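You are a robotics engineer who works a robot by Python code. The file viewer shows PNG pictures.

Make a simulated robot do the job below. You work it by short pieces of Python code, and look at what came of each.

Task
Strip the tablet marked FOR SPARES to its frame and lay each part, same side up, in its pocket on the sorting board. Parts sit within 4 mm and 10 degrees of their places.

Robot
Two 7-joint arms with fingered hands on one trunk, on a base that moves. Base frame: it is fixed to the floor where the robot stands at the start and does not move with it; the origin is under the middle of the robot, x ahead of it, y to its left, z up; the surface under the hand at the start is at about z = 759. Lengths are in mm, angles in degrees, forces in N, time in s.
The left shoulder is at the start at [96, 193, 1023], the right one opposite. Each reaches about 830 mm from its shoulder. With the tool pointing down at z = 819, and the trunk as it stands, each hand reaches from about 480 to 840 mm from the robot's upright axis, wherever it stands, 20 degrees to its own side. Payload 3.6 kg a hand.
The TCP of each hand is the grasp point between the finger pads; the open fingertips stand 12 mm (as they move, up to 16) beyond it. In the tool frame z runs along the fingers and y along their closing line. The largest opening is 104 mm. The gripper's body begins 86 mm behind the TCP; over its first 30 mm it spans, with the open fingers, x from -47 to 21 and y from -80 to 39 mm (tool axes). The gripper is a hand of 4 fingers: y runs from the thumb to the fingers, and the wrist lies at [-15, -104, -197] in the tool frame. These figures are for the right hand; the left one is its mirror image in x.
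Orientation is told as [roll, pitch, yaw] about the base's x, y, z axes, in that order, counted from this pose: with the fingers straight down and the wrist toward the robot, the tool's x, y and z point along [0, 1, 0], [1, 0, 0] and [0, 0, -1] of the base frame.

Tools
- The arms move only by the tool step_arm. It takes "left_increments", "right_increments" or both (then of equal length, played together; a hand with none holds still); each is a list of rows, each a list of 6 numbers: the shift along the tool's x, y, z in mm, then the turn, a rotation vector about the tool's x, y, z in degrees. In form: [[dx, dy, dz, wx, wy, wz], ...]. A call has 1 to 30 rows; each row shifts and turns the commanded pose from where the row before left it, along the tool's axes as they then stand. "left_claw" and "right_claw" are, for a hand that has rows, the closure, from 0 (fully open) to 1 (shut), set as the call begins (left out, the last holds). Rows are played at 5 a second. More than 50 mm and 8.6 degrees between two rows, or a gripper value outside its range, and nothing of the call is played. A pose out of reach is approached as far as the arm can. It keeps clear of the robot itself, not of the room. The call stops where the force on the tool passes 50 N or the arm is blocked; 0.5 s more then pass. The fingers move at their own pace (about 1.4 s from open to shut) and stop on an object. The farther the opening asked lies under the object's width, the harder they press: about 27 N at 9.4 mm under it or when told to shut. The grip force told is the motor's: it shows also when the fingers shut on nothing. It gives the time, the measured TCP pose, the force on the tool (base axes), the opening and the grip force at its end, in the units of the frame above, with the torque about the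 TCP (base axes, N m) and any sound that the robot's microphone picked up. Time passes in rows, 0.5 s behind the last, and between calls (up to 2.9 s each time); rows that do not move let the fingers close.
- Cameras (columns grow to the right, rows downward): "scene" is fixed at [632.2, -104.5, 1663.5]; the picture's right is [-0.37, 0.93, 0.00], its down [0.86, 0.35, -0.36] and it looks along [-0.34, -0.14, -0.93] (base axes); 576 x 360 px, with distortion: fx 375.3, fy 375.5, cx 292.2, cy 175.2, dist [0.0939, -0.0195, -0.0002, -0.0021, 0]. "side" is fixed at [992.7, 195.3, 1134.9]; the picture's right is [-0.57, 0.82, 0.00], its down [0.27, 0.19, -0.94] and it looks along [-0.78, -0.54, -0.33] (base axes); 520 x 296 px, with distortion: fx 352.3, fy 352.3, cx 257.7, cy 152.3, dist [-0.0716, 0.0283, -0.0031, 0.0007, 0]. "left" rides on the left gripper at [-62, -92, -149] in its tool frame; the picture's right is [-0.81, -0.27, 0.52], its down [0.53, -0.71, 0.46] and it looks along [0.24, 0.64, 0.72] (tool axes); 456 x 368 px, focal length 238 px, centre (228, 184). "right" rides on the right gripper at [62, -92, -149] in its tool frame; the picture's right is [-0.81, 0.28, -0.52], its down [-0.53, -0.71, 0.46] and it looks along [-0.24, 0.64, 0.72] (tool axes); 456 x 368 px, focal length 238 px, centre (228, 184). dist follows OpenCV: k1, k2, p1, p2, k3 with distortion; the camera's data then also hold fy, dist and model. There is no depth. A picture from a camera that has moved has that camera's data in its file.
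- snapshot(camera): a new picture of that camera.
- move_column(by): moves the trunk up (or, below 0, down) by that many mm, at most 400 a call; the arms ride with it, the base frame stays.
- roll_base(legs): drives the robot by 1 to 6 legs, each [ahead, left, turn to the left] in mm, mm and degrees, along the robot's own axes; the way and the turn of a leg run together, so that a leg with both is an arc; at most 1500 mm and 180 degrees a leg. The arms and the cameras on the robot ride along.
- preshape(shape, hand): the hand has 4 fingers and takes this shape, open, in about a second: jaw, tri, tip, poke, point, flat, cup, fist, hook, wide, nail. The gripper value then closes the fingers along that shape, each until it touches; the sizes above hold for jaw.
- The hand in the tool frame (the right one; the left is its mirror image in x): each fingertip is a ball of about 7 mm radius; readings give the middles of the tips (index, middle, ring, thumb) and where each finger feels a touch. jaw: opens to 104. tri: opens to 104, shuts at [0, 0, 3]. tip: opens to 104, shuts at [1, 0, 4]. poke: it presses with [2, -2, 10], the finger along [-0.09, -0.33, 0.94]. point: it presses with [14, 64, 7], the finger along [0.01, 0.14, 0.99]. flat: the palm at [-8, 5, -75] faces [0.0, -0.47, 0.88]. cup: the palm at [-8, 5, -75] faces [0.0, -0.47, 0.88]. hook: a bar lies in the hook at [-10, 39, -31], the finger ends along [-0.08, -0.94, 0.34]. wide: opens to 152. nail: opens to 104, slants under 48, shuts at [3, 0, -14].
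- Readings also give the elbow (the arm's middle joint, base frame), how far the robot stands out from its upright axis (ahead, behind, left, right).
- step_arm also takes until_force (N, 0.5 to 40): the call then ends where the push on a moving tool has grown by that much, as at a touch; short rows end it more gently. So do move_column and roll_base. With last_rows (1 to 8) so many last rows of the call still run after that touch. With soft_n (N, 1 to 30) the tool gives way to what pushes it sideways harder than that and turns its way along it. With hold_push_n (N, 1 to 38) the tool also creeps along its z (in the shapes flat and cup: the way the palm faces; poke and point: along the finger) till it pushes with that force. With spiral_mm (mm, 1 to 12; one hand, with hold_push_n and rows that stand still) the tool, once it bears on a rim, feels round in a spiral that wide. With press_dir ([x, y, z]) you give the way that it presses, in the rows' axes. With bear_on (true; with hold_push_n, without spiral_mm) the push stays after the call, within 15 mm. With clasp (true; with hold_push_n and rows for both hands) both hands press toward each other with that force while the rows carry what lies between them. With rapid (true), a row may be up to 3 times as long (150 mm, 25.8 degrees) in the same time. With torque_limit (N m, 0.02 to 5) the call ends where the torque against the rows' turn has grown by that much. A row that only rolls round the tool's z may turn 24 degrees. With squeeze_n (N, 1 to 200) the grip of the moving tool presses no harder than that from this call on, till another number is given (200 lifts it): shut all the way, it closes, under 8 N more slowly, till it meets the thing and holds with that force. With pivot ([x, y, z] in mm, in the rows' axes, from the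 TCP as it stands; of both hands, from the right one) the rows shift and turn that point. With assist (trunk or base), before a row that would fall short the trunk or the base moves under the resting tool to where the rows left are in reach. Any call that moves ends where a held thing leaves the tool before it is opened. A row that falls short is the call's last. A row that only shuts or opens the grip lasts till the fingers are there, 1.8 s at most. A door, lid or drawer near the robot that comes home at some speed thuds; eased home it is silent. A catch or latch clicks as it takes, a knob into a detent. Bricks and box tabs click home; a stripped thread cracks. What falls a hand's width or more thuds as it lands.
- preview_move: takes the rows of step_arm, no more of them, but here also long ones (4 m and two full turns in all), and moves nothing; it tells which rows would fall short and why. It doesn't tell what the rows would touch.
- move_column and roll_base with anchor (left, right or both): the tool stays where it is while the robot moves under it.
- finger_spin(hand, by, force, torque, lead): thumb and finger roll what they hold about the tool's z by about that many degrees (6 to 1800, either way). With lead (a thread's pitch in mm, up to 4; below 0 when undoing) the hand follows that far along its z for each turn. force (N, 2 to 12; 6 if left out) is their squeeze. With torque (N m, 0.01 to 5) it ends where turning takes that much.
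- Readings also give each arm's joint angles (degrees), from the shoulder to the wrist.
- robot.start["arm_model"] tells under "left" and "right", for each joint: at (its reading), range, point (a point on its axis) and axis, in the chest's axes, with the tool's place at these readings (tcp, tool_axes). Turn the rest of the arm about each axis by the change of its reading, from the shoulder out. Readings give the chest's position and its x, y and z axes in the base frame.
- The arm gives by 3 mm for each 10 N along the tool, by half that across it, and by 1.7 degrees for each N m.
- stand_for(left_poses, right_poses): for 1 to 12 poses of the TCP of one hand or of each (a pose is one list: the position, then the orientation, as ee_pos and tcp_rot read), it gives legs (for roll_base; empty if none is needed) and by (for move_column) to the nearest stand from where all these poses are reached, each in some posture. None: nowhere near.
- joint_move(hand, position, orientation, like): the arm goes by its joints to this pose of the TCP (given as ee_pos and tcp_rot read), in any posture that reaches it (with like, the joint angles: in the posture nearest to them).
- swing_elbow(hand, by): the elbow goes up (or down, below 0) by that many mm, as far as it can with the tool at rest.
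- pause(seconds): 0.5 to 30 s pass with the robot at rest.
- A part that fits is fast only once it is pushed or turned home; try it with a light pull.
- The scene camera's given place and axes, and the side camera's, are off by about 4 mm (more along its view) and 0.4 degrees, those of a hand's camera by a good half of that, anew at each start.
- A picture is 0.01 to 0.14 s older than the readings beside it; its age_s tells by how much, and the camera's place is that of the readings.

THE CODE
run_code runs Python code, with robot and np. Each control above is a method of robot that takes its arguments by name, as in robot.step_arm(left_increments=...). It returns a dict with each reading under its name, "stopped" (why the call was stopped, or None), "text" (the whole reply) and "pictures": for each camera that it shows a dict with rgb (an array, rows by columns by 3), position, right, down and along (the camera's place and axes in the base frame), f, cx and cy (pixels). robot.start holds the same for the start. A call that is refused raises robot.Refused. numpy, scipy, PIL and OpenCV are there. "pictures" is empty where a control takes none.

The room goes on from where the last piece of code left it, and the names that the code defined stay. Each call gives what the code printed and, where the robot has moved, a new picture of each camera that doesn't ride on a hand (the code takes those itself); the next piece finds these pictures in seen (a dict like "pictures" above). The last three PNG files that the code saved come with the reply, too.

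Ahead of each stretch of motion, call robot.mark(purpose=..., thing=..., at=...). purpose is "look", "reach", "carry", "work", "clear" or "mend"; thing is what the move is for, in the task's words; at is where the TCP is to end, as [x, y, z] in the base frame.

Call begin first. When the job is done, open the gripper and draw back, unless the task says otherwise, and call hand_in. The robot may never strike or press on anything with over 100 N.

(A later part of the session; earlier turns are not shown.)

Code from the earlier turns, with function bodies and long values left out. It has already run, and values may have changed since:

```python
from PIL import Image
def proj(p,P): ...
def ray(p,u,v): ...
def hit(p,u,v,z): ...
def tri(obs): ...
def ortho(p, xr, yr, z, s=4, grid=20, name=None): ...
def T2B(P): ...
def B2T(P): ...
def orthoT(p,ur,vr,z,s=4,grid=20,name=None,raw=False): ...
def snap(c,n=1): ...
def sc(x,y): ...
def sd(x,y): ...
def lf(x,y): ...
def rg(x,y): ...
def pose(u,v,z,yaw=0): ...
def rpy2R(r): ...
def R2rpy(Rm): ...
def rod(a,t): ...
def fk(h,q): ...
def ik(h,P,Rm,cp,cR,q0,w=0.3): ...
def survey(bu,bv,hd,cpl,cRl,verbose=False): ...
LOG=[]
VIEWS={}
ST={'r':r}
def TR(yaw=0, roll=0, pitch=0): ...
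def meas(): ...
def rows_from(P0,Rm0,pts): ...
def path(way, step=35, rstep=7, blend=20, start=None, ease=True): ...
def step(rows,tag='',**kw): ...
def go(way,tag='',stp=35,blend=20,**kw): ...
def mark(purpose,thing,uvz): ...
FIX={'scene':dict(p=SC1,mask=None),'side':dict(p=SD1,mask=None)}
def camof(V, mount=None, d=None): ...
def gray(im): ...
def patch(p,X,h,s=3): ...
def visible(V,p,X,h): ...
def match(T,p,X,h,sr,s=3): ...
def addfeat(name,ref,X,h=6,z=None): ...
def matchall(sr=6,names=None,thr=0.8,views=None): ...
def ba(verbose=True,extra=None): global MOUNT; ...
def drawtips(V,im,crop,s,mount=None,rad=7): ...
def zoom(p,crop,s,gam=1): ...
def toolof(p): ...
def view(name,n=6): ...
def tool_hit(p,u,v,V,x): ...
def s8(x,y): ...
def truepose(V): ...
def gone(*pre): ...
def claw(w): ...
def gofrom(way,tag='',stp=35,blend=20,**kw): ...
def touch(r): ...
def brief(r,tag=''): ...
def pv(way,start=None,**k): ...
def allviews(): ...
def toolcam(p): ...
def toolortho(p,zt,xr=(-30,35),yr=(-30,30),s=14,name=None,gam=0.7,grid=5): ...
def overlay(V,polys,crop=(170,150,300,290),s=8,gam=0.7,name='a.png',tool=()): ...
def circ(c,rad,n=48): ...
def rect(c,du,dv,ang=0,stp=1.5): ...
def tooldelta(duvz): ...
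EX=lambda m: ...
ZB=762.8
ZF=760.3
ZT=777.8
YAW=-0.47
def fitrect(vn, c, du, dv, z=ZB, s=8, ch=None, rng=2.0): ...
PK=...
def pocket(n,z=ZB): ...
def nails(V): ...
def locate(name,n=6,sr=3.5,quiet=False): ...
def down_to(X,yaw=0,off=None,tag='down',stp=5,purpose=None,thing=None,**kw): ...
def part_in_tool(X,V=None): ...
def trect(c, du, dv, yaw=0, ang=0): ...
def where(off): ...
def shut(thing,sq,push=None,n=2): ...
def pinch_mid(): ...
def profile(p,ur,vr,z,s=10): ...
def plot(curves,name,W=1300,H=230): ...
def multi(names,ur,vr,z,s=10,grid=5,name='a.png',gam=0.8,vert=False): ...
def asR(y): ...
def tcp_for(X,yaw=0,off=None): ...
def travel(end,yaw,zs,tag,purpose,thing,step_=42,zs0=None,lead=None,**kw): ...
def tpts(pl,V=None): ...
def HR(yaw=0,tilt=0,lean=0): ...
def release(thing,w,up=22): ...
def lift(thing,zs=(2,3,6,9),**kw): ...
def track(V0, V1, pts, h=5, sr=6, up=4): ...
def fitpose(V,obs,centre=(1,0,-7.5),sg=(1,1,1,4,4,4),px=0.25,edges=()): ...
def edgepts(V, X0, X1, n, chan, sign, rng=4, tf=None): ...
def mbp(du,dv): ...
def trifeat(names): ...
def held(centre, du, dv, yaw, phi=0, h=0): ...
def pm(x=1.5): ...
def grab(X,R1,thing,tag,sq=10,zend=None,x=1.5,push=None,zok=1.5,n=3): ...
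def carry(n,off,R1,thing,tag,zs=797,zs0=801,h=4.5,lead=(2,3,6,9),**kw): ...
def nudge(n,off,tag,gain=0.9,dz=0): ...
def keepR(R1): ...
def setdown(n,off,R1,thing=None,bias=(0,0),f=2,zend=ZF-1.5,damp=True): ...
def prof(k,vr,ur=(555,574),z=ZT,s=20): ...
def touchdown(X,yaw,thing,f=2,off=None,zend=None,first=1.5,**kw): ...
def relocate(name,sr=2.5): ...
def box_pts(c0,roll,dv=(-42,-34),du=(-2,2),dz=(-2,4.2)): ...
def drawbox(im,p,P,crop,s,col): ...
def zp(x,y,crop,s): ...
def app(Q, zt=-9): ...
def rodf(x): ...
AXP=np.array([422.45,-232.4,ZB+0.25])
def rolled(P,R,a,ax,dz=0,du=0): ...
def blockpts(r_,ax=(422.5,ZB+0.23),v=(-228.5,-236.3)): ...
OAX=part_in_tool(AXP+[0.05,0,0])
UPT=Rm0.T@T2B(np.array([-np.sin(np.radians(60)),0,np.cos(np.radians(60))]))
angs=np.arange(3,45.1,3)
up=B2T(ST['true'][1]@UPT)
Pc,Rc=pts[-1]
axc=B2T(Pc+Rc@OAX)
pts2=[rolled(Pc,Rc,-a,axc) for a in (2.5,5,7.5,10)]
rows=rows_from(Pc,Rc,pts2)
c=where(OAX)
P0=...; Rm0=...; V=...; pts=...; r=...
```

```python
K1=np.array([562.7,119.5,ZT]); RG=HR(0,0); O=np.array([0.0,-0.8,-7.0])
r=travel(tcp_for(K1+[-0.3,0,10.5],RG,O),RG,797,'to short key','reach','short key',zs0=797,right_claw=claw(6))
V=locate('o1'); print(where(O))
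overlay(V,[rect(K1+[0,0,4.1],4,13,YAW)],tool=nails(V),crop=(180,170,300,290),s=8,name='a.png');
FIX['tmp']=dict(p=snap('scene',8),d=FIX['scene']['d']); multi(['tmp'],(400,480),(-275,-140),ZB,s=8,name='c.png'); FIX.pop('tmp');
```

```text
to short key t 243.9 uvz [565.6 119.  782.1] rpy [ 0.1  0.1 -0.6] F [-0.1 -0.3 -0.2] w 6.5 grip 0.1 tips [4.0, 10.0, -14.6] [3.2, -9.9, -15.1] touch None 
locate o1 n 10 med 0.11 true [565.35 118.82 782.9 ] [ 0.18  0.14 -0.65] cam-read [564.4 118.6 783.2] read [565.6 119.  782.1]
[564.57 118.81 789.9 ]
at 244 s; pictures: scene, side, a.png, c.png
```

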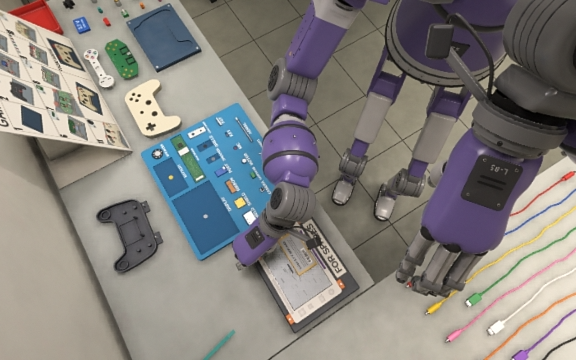

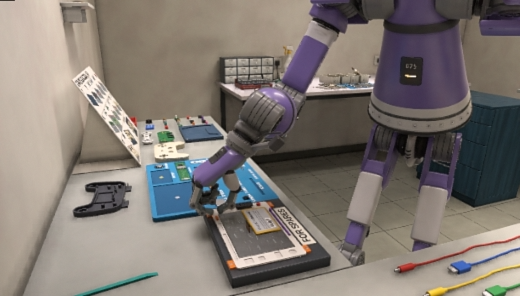

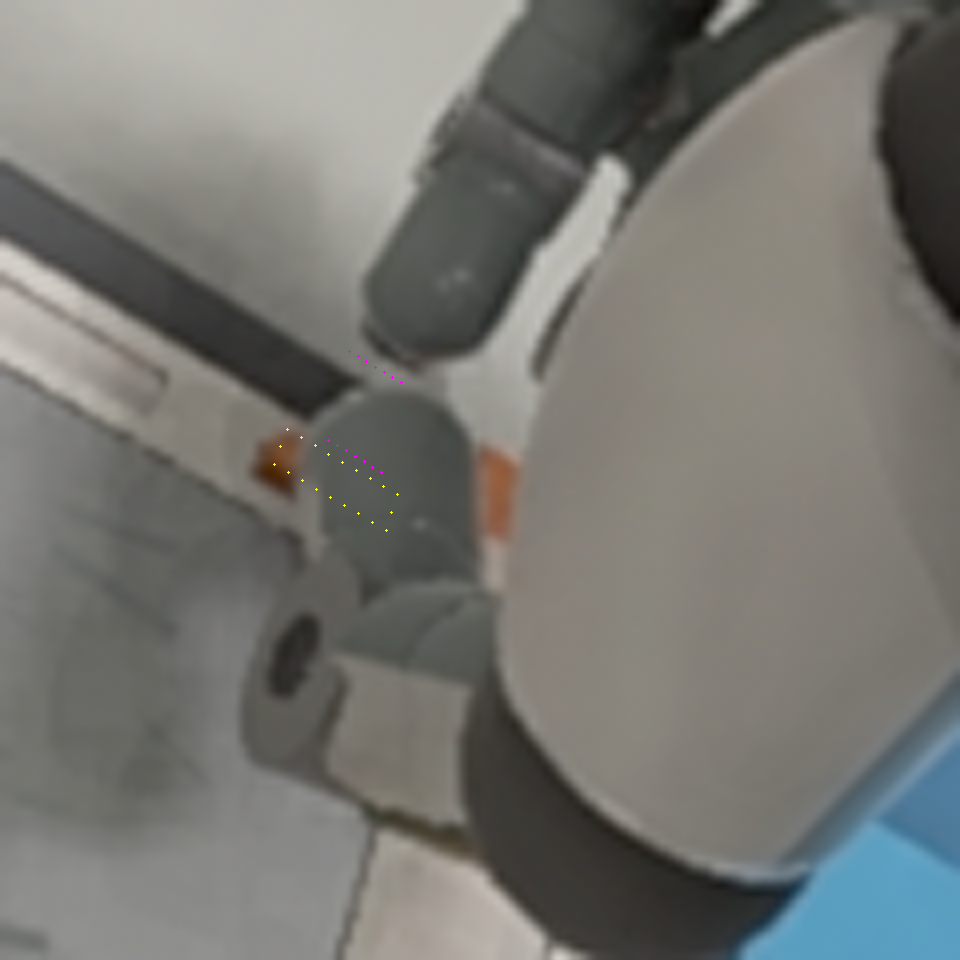

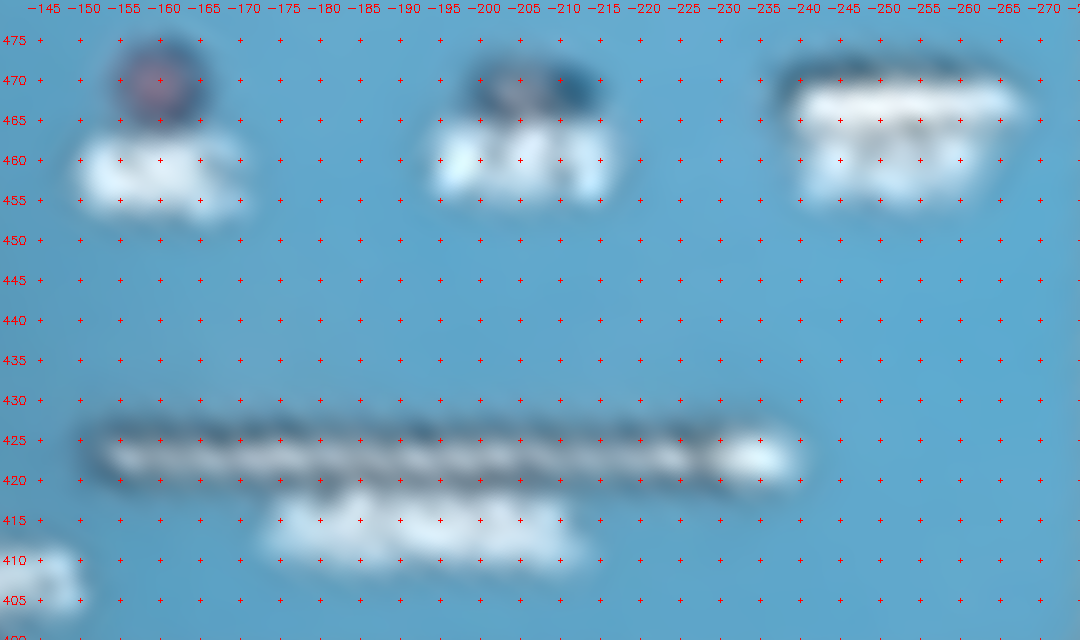

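```python
r=touchdown(K1+[0.1,0,0],RG,'short key',off=O,zend=778.2,first=1.0)
V=locate('o2'); V['skip']=True; c=where(O); print(c,[where(t) for t in (touch(r) or []) if t])
if abs(c[0]-K1[0])<1.1 and 777.0<c[2]<779.2 and abs(c[1]-K1[1])<2:
    r=shut('short key',9,n=3)
    V=locate('o3'); V['skip']=True; print(where(O),[where(t) for t in (touch(r) or []) if t])
overlay(V,[rect(K1+[0,0,4.1],4,13,YAW)],tool=nails(V),crop=(180,170,300,290),s=8,name='a.png');
```

```text
touch t 245.6 uvz [564.1 118.9 771. ] rpy [ 0.1  0.1 -0.5] F [-1.  -0.1  0.2] w 6.5 grip 0.0 tips [4.0, 10.0, -14.6] [3.2, -9.9, -15.1] touch None 
locate o2 n 10 med 0.1 true [563.65 119.09 771.16] [ 0.25  0.   -0.6 ] cam-read [562.9 117.5 771.5] read [564.1 118.9 771. ]
[562.85 119.06 778.16] []
shut t 247.3 uvz [564.  118.9 771.1] rpy [ 0.2  0.1 -0.6] F [-0.7 -0.4  0.5] w 0.4 grip 9.0 tips [3.4, 7.5, -14.3] [2.1, -8.1, -15.3] touch [[0.4, 2.0, -8.2], None, None, [-1.7, -2.2, -7.6]] 
    {'left_mean force': [0.07, 0.11, -0.05], 'right_mean force': [-0.08, 0.23, 0.28]}
locate o3 n 10 med 0.09 true [563.53 119.09 771.32] [ 0.24 -0.01 -0.6 ] cam-read [562.8 117.5 771.7] read [564.  118.9 771.1]
[562.73 119.07 778.32] [array([565.54, 119.43, 779.53]), array([561.31, 117.38, 778.92])]
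at 247 s; pictures: scene, side, a.png
```

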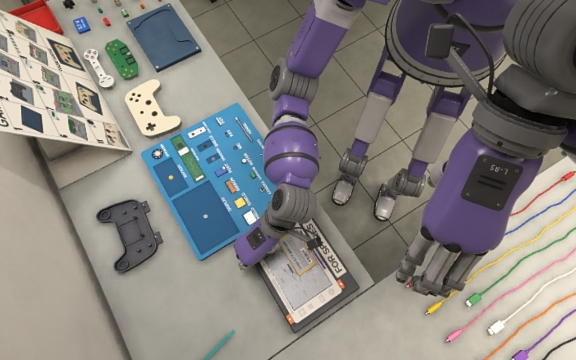

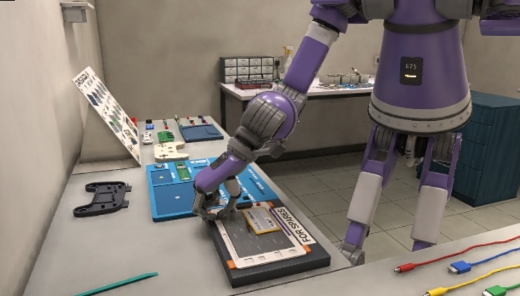

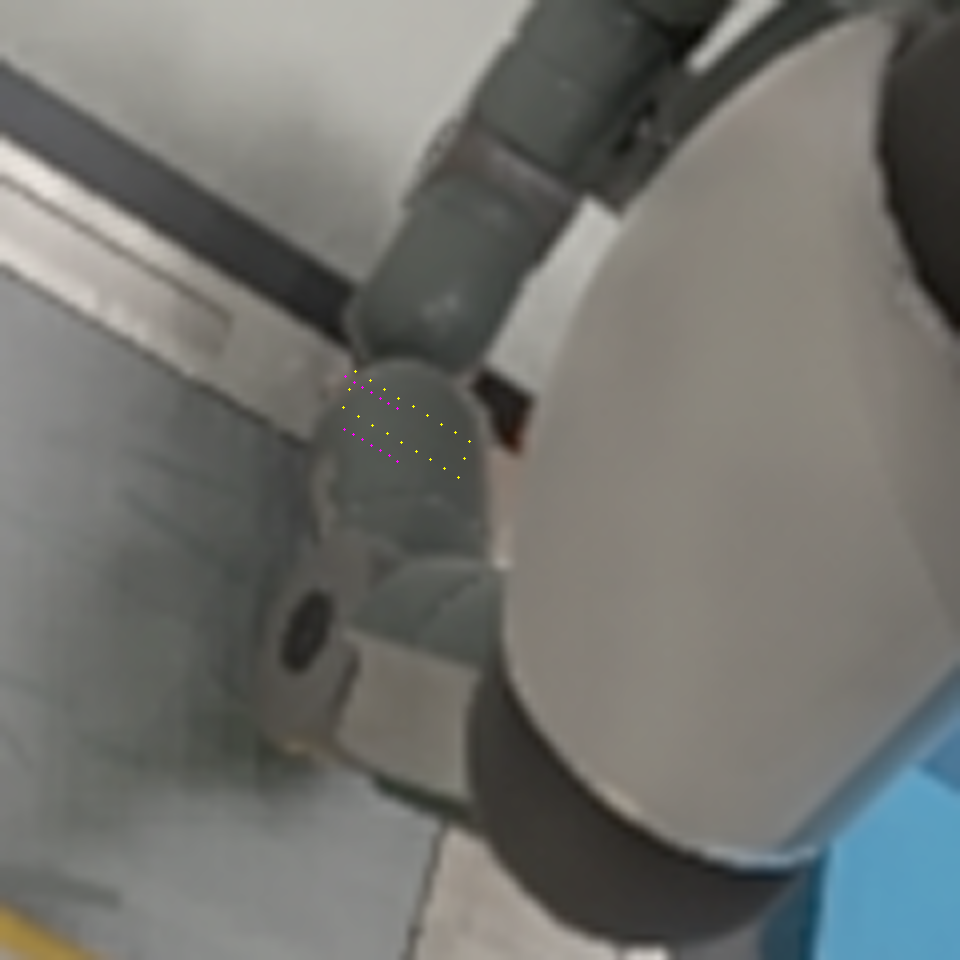

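```python
OFF=part_in_tool(K1+[0,0,-0.8]); print(OFF); OFF[1]=-1.3
TOP=held(OFF,4,13,0,0,5)
r,V=carry('key1',OFF,RG,'short key','o4',zs=792,zs0=797)
overlay(V,[pocket('key1')],tool=[TOP],crop=(190,180,280,270),s=10,name='a.png');
multi(['o4'],(408,438),(-245,-145),ZB,s=16,name='c.png')
```

```text
[ 0.42901366 -0.83756533 -5.67349347]
carry t 250.7 uvz [ 469.2 -205.8  763.4] rpy [-0.1  0.3 -0.5] F [-0.2 -0.3 -0.9] w 0.4 grip 8.8 tips [3.4, 7.5, -14.3] [2.1, -8.1, -15.3] touch [[-1.4, 2.2, -7.9], None, None, [-1.2, -2.5, -7.8]] 
locate o4 n 24 med 0.09 true [ 468.3  -206.52  762.75] [-0.07  0.25 -0.49] cam-read [ 468.5 -207.4  763.5] read [ 469.2 -205.8  763.4]
[ 467.03 -206.07  768.43] (468.55, -206.6, 6.6, 15.6)
at 251 s; pictures: scene, side, a.png, c.png
```

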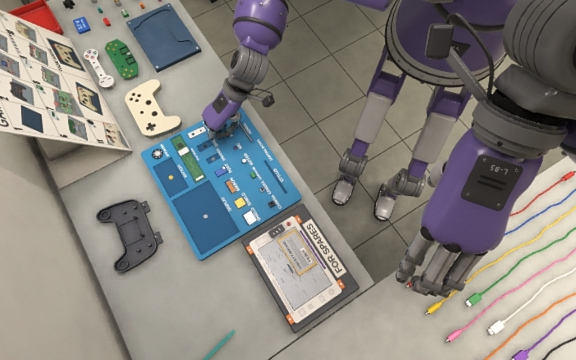

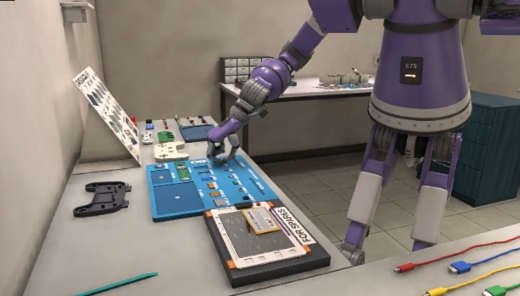

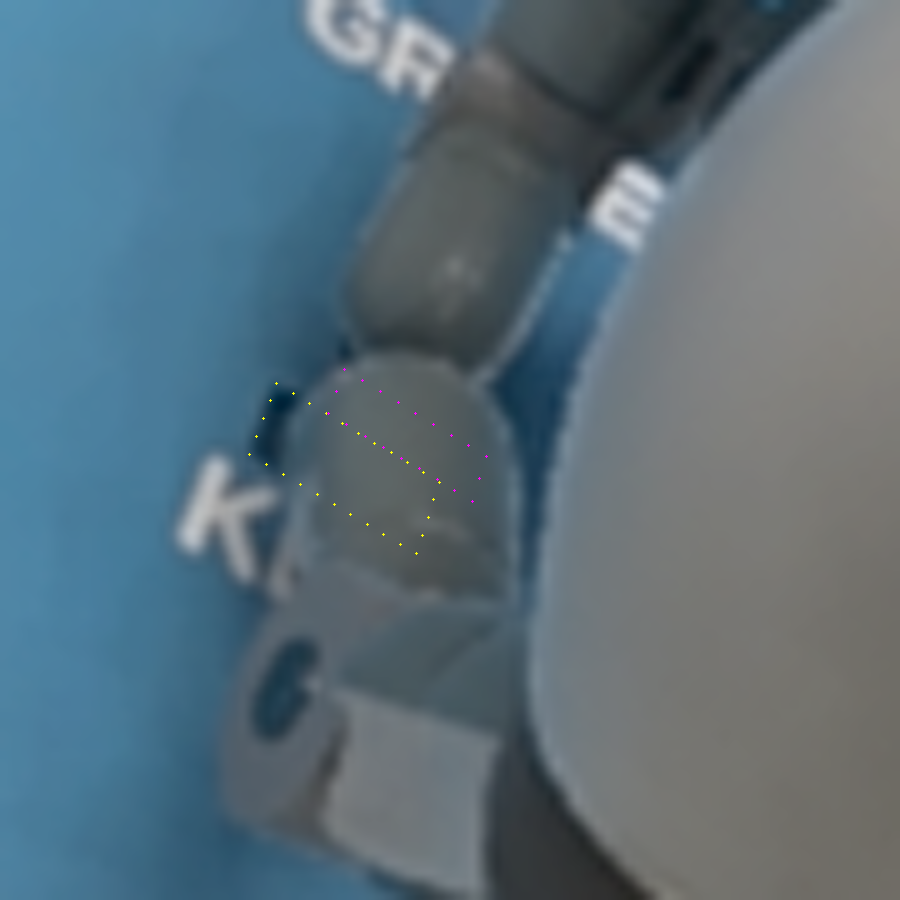

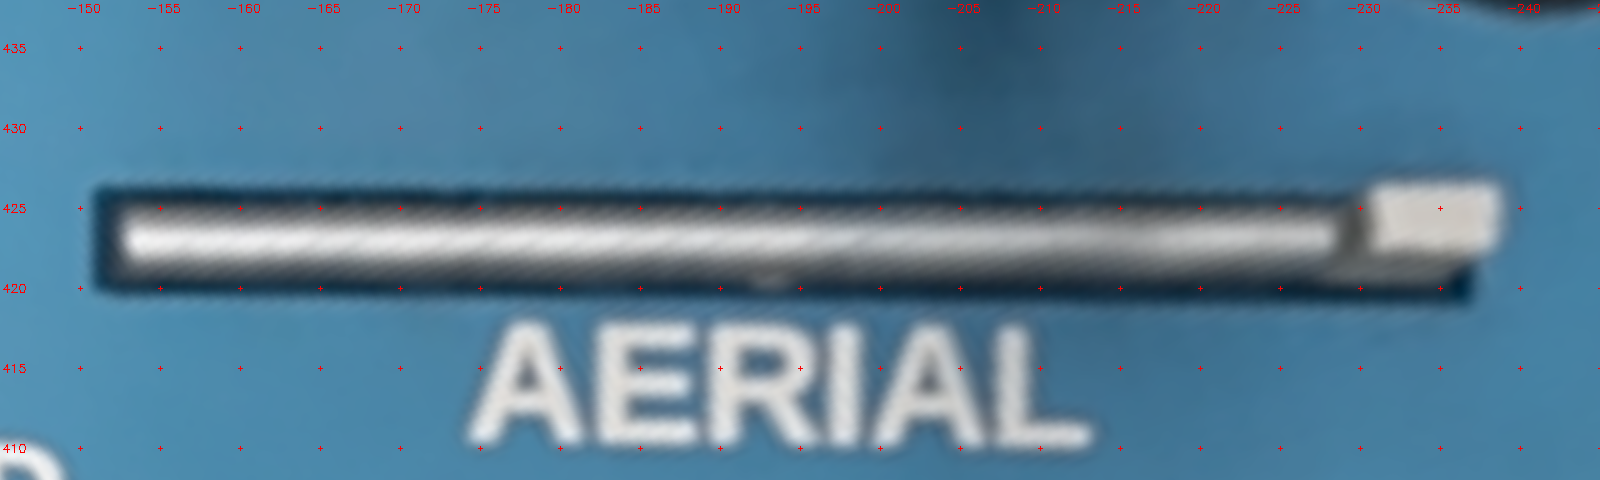

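```python
OFF[1]=-0.9
r=setdown('key1',OFF,RG,'short key',zend=ZF-1.0)
V=locate('o5'); V['skip']=True; print(where(OFF),PK['key1'],[where(t) for t in touch(r) if t])
overlay(V,[pocket('key1')],tool=[TOP],crop=(190,180,280,270),s=10,name='a.png');
```

```text
set t 252.7 uvz [ 470.6 -206.5  758.2] rpy [-0.1  0.3 -0.5] F [0.2 0.  0.8] w 0.1 grip 7.1 tips [4.0, 5.5, -16.4] [3.0, -7.7, -14.4] touch [[3.9, -1.2, -10.7], None, None, [3.0, -1.7, -9.0]] STOP stopped in row 7 (right hand): the force on the tool changed by as much as was asked; the commanded pose now l
locate o5 n 24 med 0.1 true [ 470.69 -206.85  757.51] [-0.05  0.22 -0.51] cam-read [ 470.3 -206.2  757.9] read [ 470.6 -206.5  758.2]
[ 469.82 -206.41  763.19] (468.55, -206.6, 6.6, 15.6) [array([ 469.57, -202.93,  768.22]), array([ 469.05, -203.83,  766.52])]
at 253 s; pictures: scene, side, a.png
```

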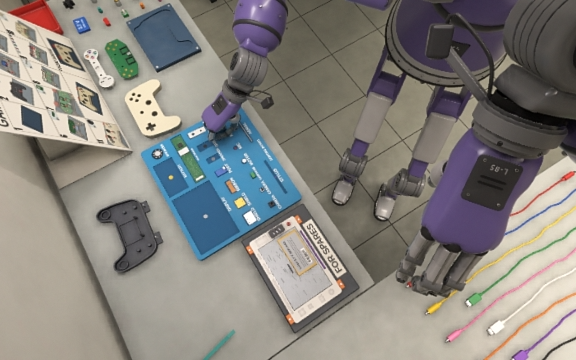

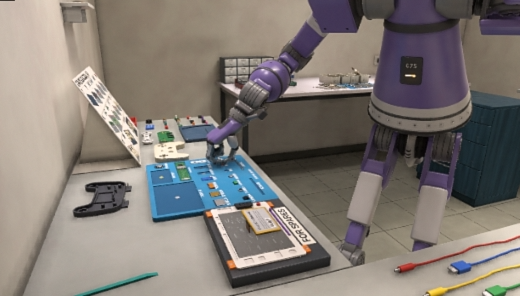

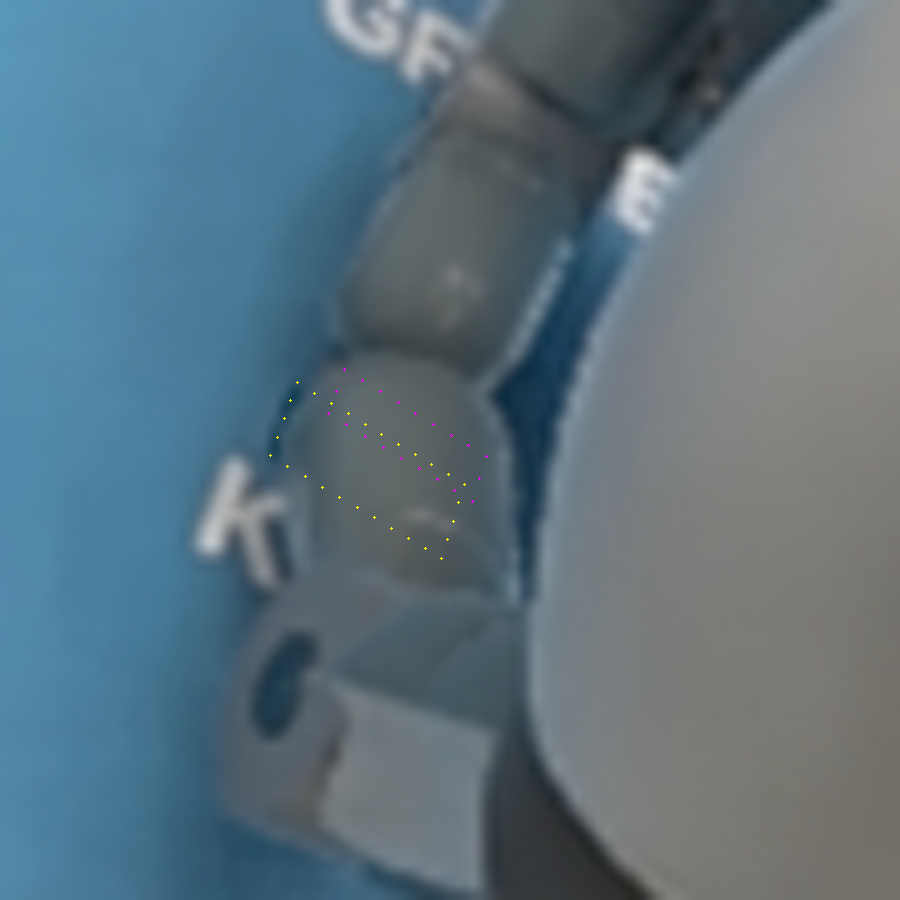

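```python
mark('mend','short key',B2T(ST['true'][0])+[-1.2,0,1])
r=step([tooldelta((-0.9,0,0.8)),[0]*6,[0]*6],'ease',right_claw=1,squeeze_n=3)
V=locate('o6'); V['skip']=True; print(where(OFF),PK['key1'],[where(t) for t in (touch(r) or []) if t])
ims=[zoom(VIEWS[k]['p'],(205,195,255,255),12,0.6) for k in ('o4','o5','o6')]
Image.fromarray(np.hstack(ims)).save('a.png')
ps=camof(dict(p=snap('side',12),d=FIX['side']['d'])); uv=proj(ps,T2B(where(OFF))); x,y=np.round(uv).astype(int)
Image.fromarray(zoom(ps,(x-15,y-15,x+15,y+10),24,0.7)).save('b.png')
```

```text
ease t 253.8 uvz [ 468.7 -206.8  757.9] rpy [-0.1  0.3 -0.5] F [-0.1  0.1  0.6] w 0.1 grip 3.2 tips [3.5, 4.9, -14.9] [1.7, -7.7, -15.2] touch None 
    {'left_mean force': [-0.28, -0.05, -0.12], 'right_mean force': [-0.03, -0.13, 0.55]}
locate o6 n 24 med 0.09 true [ 469.34 -207.07  757.81] [-0.04  0.21 -0.51] cam-read [ 469.6 -207.3  758.2] read [ 468.7 -206.8  757.9]
[ 468.46 -206.62  763.49] (468.55, -206.6, 6.6, 15.6) []
at 254 s; pictures: scene, side, a.png, b.png
```

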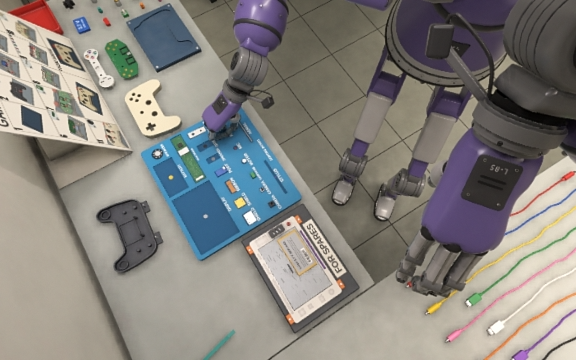

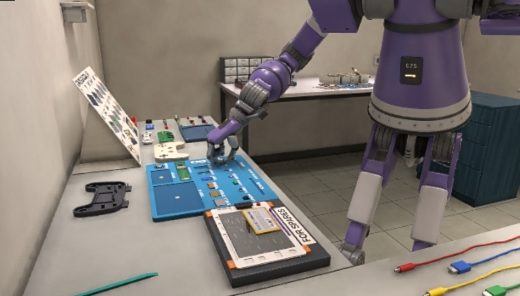

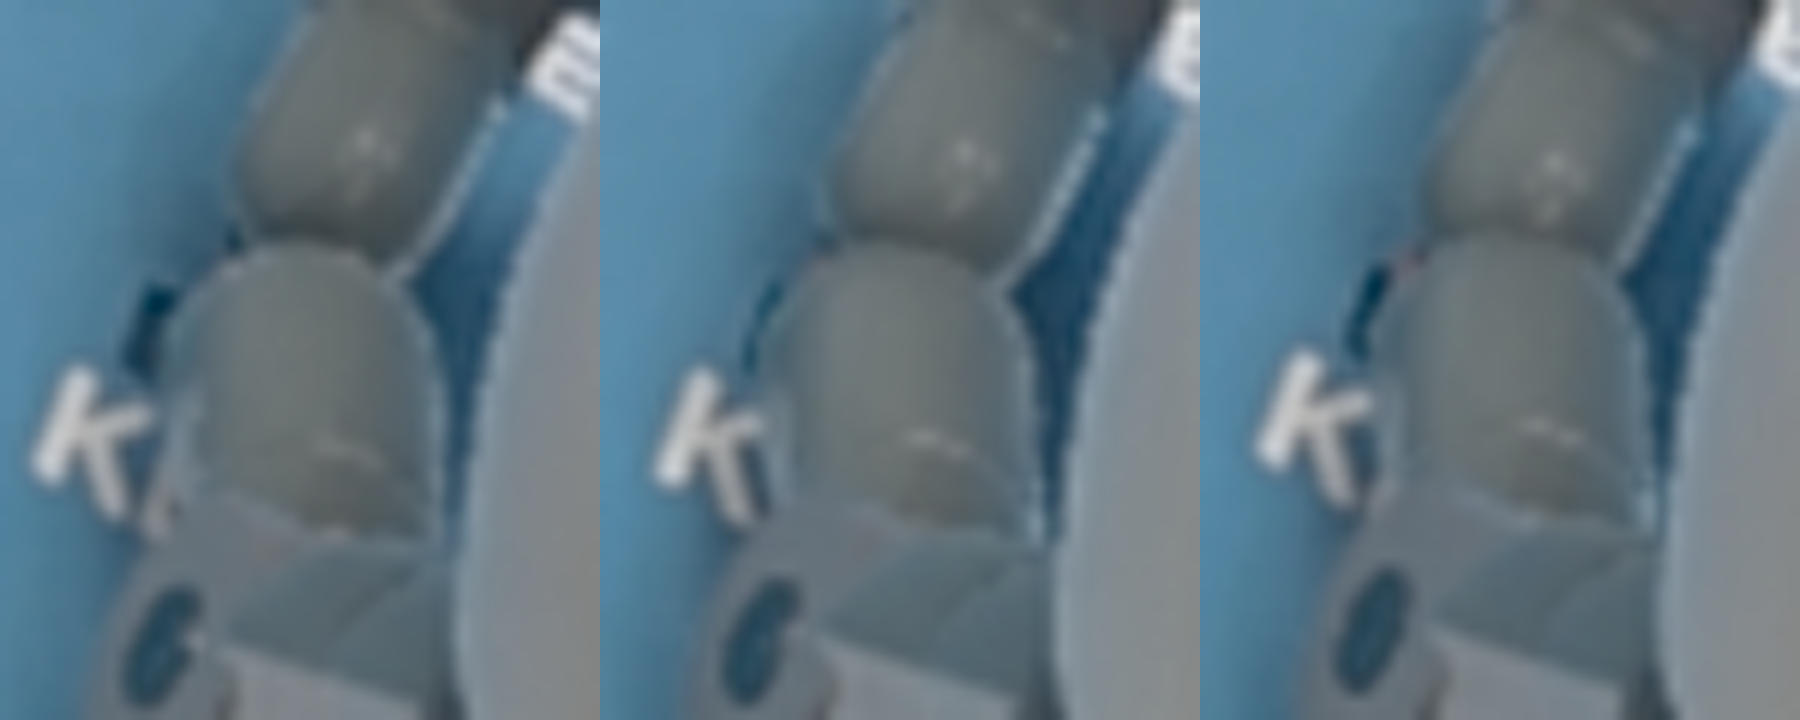

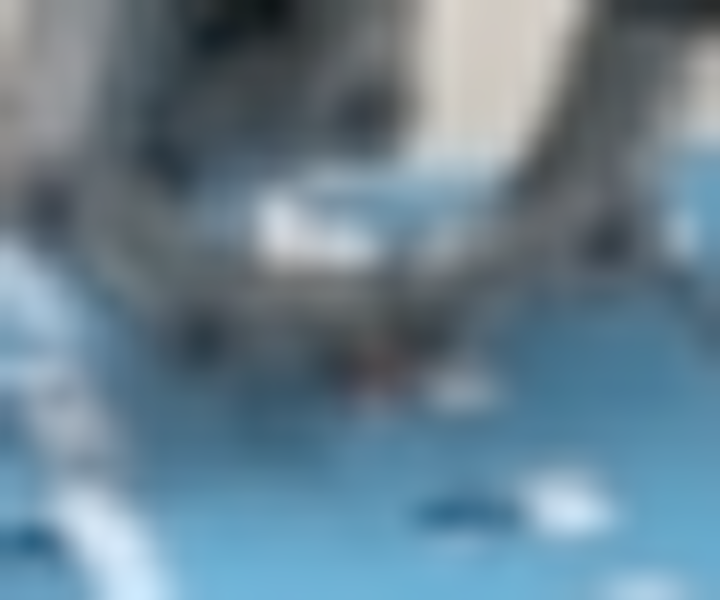

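```python
mark('clear','short key',B2T(ST['true'][0])+[0,0,24])
r=step([tooldelta((0,0,z)) for z in (3,8,13)],'clear')
V=locate('o7')
multi(['o7'],(456,482),(-222,-190),ZB,s=26,name='a.png')
```

```text
clear t 254.8 uvz [ 469.4 -205.7  781.1] rpy [-0.1  0.3 -0.5] F [-0.6 -1.2 -0.3] w 0.1 grip 2.2 tips [4.0, 5.3, -14.2] [1.9, -6.0, -15.7] touch None 
locate o7 n 28 med 0.1 true [ 469.51 -206.55  781.91] [-0.07  0.17 -0.51] cam-read [ 470.5 -206.6  781.1] read [ 469.4 -205.7  781.1]
at 255 s; pictures: scene, side, a.png
```

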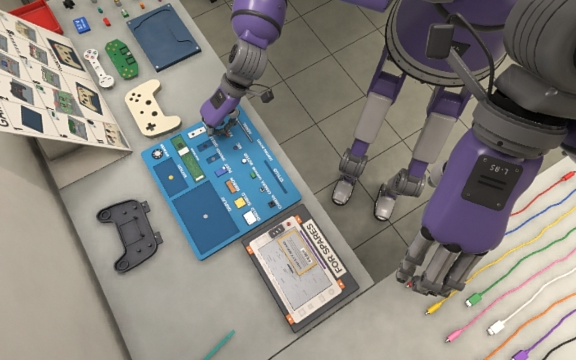

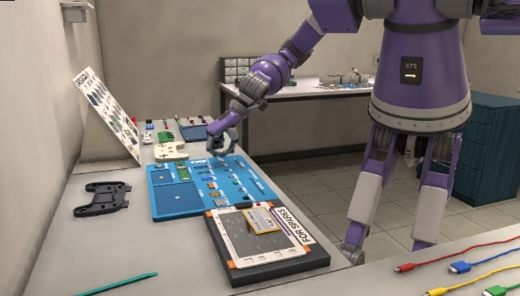

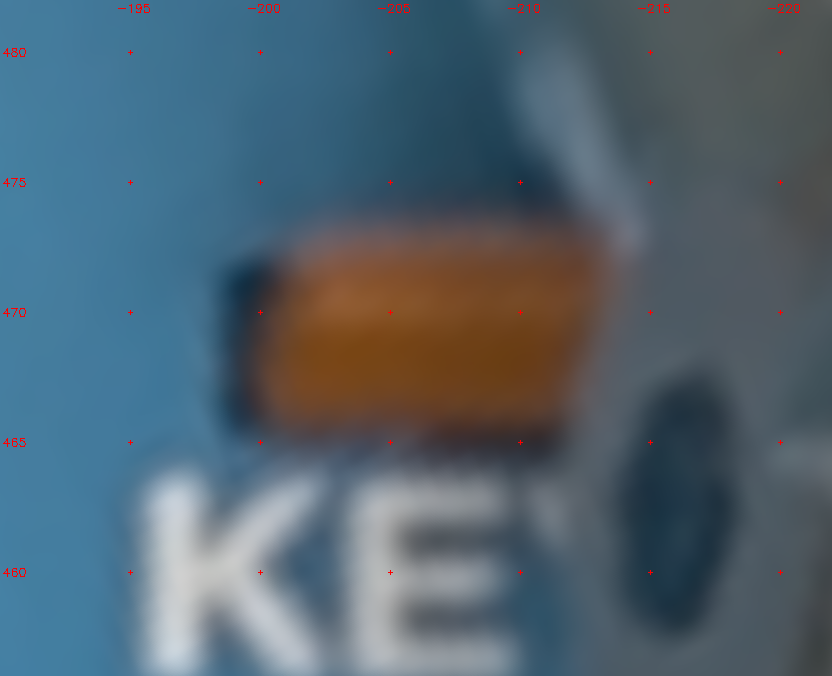

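```python
seenw=set()
for tag,rows,kw,r_ in LOG:
    w=r_.get('right_opening',None) or [v for k,v in r_.items() if k.startswith('right') and 'open' in k][0]
    if w>20 and round(w) not in seenw: seenw.add(round(w)); print(tag,round(w,1),np.round(r_['right_fingertips'],1).tolist())
multi(['l1','e1','r1'],(440,530),(100,230),783.4,s=5,grid=10,name='a.png')
multi(['l1','i2','r1','m1'],(505,530),(160,205),ZT+0.3,s=11,name='b.png')
```

```text
Traceback (most recent call last):
  File "code149", line 3, in <module>
    w=r_.get('right_opening',None) or [v for k,v in r_.items() if k.startswith('right') and 'open' in k][0]
                                      ~~~~~~~~~~~~~~~~~~~~~~~~~~~~~~~~~~~~~~~~~~~~~~~~~~~~~~~~~~~~~~~~~~^^^
IndexError: list index out of range
at 255 s; pictures: none, as the robot has not moved
```

```python
print([k for k in ST['r'].keys()])
seenw=set()
for tag,rows,kw,r_ in LOG:
    t=np.array(r_['right_fingertips']); d=t[0,1]-t[3,1]
    if d>36 and round(d/2) not in seenw: seenw.add(round(d/2)); print(tag,round(d,1),np.round(t,1).tolist())
multi(['l1','e1','r1'],(440,530),(100,230),783.4,s=4.5,grid=10,name='a.png')
multi(['l1','i2','r1','m1'],(505,530),(160,205),ZT+0.3,s=10,name='b.png')
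```

```text
['stopped', 'text', 't', 'left_ee_pos', 'left_tcp_rot', 'left_ft_force', 'left_ft_torque', 'left_width', 'left_finger_force', 'left_shape', 'left_fingertips', 'left_joint angles', 'left_elbow', 'right_ee_pos', 'right_tcp_rot', 'right_ft_force', 'right_ft_torque', 'right_width', 'right_finger_force', 'right_shape', 'right_fingertips', 'right_joint angles', 'right_elbow', "right joints allow a turn about the tool's z of", 'trunk travel left (down, up)', 'robot x, y, heading', 'stands out', 'chest position', 'chest axes', 'pictures']
pass 54.4 [[1.9, 26.0, -14.1], [-9.8, -3.8, -47.4], [-24.9, -7.0, -55.5], [1.0, -28.4, -14.1]]
down 49.9 [[2.1, 25.2, -14.5], [-9.0, -3.6, -47.4], [-24.9, -7.0, -55.5], [0.7, -24.7, -15.4]]
shut 37.1 [[3.1, 17.5, -14.3], [-8.7, -3.0, -55.9], [-24.9, -6.4, -62.8], [2.2, -19.6, -15.5]]
lift 36.2 [[3.5, 16.9, -14.2], [-9.1, -2.6, -53.8], [-25.5, -5.9, -61.4], [3.5, -19.3, -15.0]]
release 47.1 [[2.1, 23.5, -13.4], [-9.0, -3.4, -48.1], [-25.2, -7.1, -55.3], [2.2, -23.6, -15.1]]
to gold 39.4 [[1.9, 19.3, -13.1], [-7.3, -2.4, -48.7], [-25.4, -7.3, -56.6], [2.7, -20.1, -15.6]]
at 255 s; pictures: a.png, b.png
```

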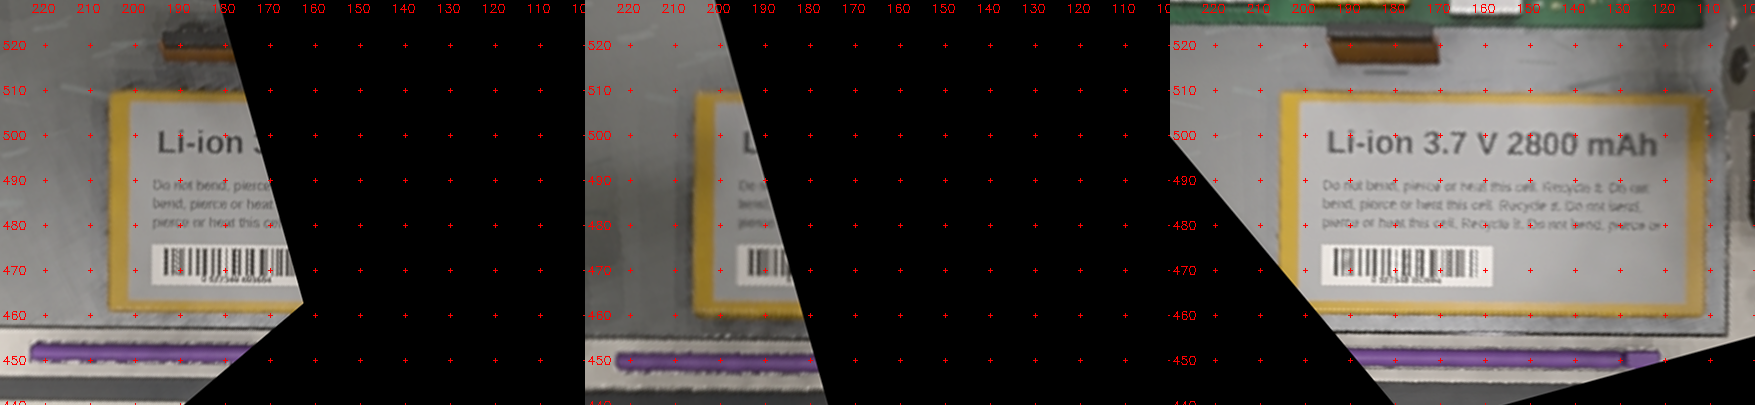

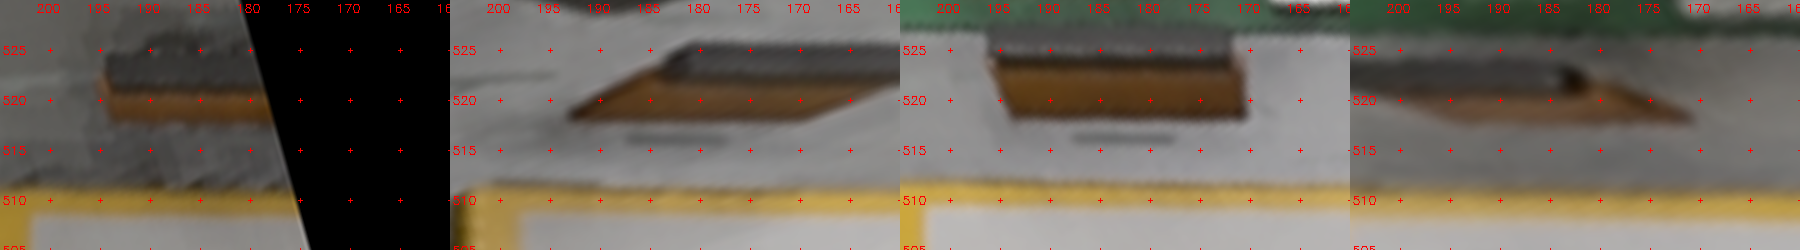

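```python
BAT=np.array([484.75,158.0,ZT]); RB=HR(-4,0); O=np.array([-0.3,-0.5,-7.0])
r=travel(tcp_for(BAT+[0,0,25],RB,O),RB,800,'to battery','reach','battery',zs0=795,right_claw=claw(51),squeeze_n=18)
V=locate('b1'); print(where(O),np.round(r['right_fingertips'],1))
overlay(V,[rect(BAT+[0,0,5.6],50,94.5,YAW)],tool=nails(V),crop=(110,110,350,330),s=4,name='a.png');
```

```text
to battery t 257.5 uvz [485.9 157.7 794.1] rpy [-0.3 -0.2 -4.5] F [ 0.1 -0.5  0.5] w 50.7 grip 0.1 tips [0.7, 32.2, -12.3] [0.3, -33.4, -13.3] touch None 
locate b1 n 28 med 0.12 true [485.59 157.22 794.2 ] [-0.4  -0.16 -4.42] cam-read [484.7 157.6 793.9] read [485.9 157.7 794.1]
[485.06 157.01 801.2 ] [[  0.7  32.2 -12.3]
 [ -8.7  -4.  -46.7]
 [-24.1  -7.  -54.9]
 [  0.3 -33.4 -13.3]]
at 257 s; pictures: scene, side, a.png
```

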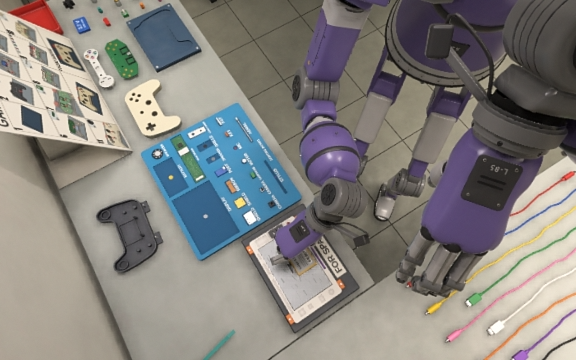

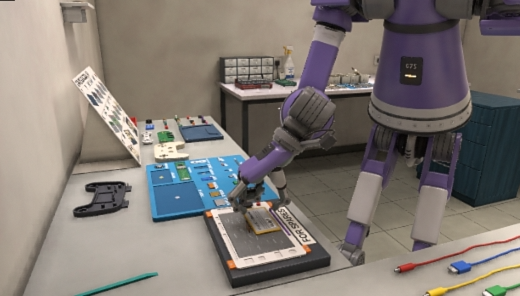

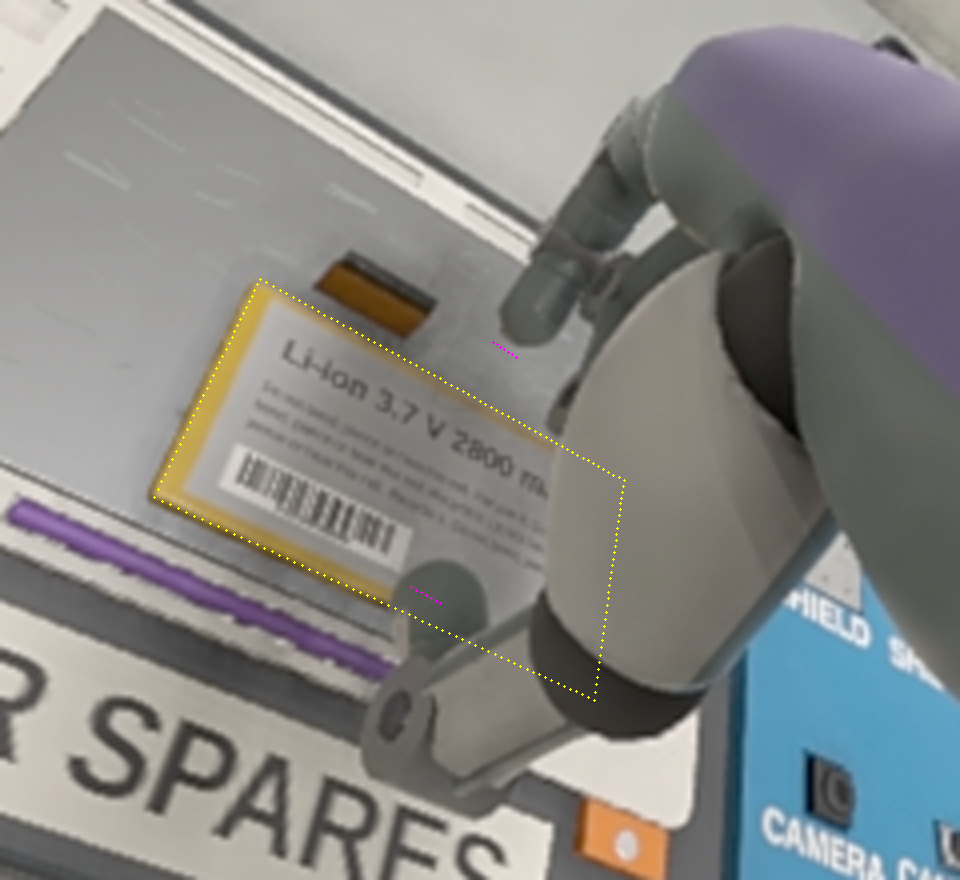

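```python
O=np.array([-1.5,-0.6,-5.5])
r=touchdown(np.array([484.75,158.0,780.5]),RB,'battery',off=O,zend=777,first=3,f=1.5)
V=locate('b2'); V['skip']=True; print(where(O),[where(t) for t in (touch(r) or []) if t])
overlay(V,[rect(BAT+[0,0,5.6],50,94.5,YAW)],tool=nails(V),crop=(130,140,310,310),s=6,name='a.png');
```

```text
touch t 260.6 uvz [486.4 160.1 774.2] rpy [-0.3 -0.2 -4.3] F [-0.4 -0.9  1.4] w 50.5 grip 0.0 tips [0.7, 32.2, -12.3] [0.3, -33.4, -13.3] touch [None, None, None, [-2.0, -32.8, -5.2]] STOP stopped in row 13 (right hand): the force on the tool changed by as much as was asked; the commanded pose now 
locate b2 n 22 med 0.11 true [485.59 160.37 774.47] [-0.26 -0.13 -4.39] cam-read [485.3 159.8 774.9] read [486.4 160.1 774.2]
[484.86 158.95 779.97] [array([452.72, 160.91, 779.6 ])]
at 261 s; pictures: scene, side, a.png
```

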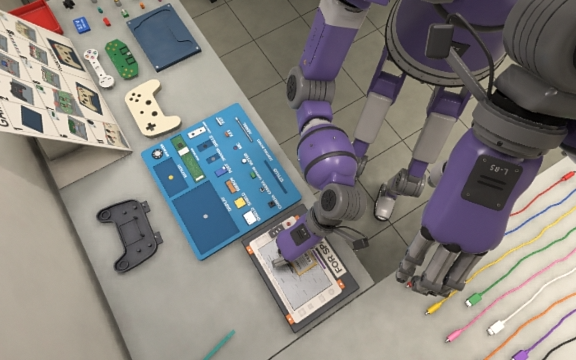

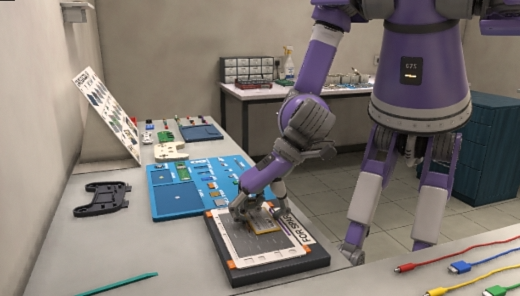

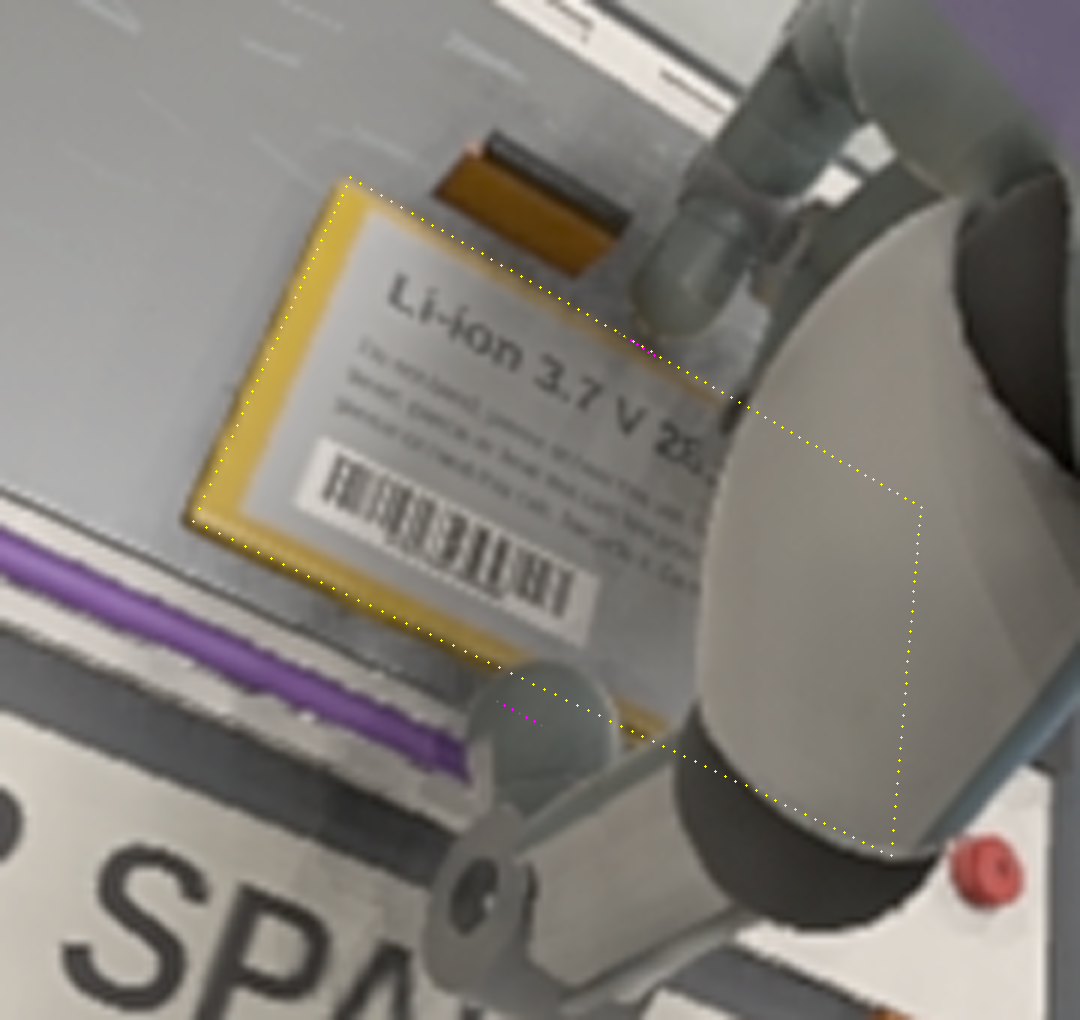

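```python
mark('reach','battery',B2T(ST['true'][0])+[0,0,-2])
r=step([[0]*6]+[tooldelta((0,0,-0.6))]*4,'touch',until_force=2.5,right_claw=claw(47))
V=locate('b3'); V['skip']=True; print(where(O),[where(t) for t in (touch(r) or []) if t])
r=shut('battery',18,n=3)
V=locate('b4'); V['skip']=True; print(where(O),[where(t) for t in (touch(r) or []) if t])
overlay(V,[rect(BAT+[0,0,5.6],50,94.5,YAW)],tool=nails(V),crop=(130,140,310,310),s=6,name='a.png');
```

```text
touch t 262.1 uvz [483.8 160.1 773.8] rpy [-0.4 -0.1 -4.2] F [-2.  0.  0.] w 43.9 grip 3.3 tips [1.4, 29.7, -13.3] [0.8, -30.3, -14.0] touch [[-4.4, 26.1, -8.5], None, None, [-0.1, -25.1, -6.5]] STOP stopped in row 4 (right hand): the force on the tool changed by as much as was asked; the commanded pose now l
locate b3 n 21 med 0.09 true [484.36 159.21 773.85] [-0.31 -0.06 -4.35] cam-read [483.5 158.3 774.1] read [483.8 160.1 773.8]
[483.64 157.79 779.36] [array([510.04, 152.89, 782.4 ]), array([459.32, 161.05, 780.32])]
shut t 263.2 uvz [484.3 159.5 773.8] rpy [-0.3 -0.2 -4.3] F [-2.2  0.2  0.9] w 43.2 grip 17.0 tips [1.3, 28.4, -13.2] [0.8, -30.3, -14.0] touch [[-4.8, 25.6, -6.3], None, None, [-0.1, -24.6, -6.0]] 
    {'left_mean force': [0.06, -0.13, -0.02], 'right_mean force': [-2.62, 0.85, 0.14]}
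locate b4 n 22 med 0.1 true [484.54 159.23 774.51] [-0.28 -0.18 -4.28] cam-read [484.  159.3 774.9] read [484.3 159.5 773.8]
[483.81 157.81 780.02] [array([509.69, 152.57, 780.92]), array([459.98, 160.99, 780.44])]
at 263 s; pictures: scene, side, a.png
```

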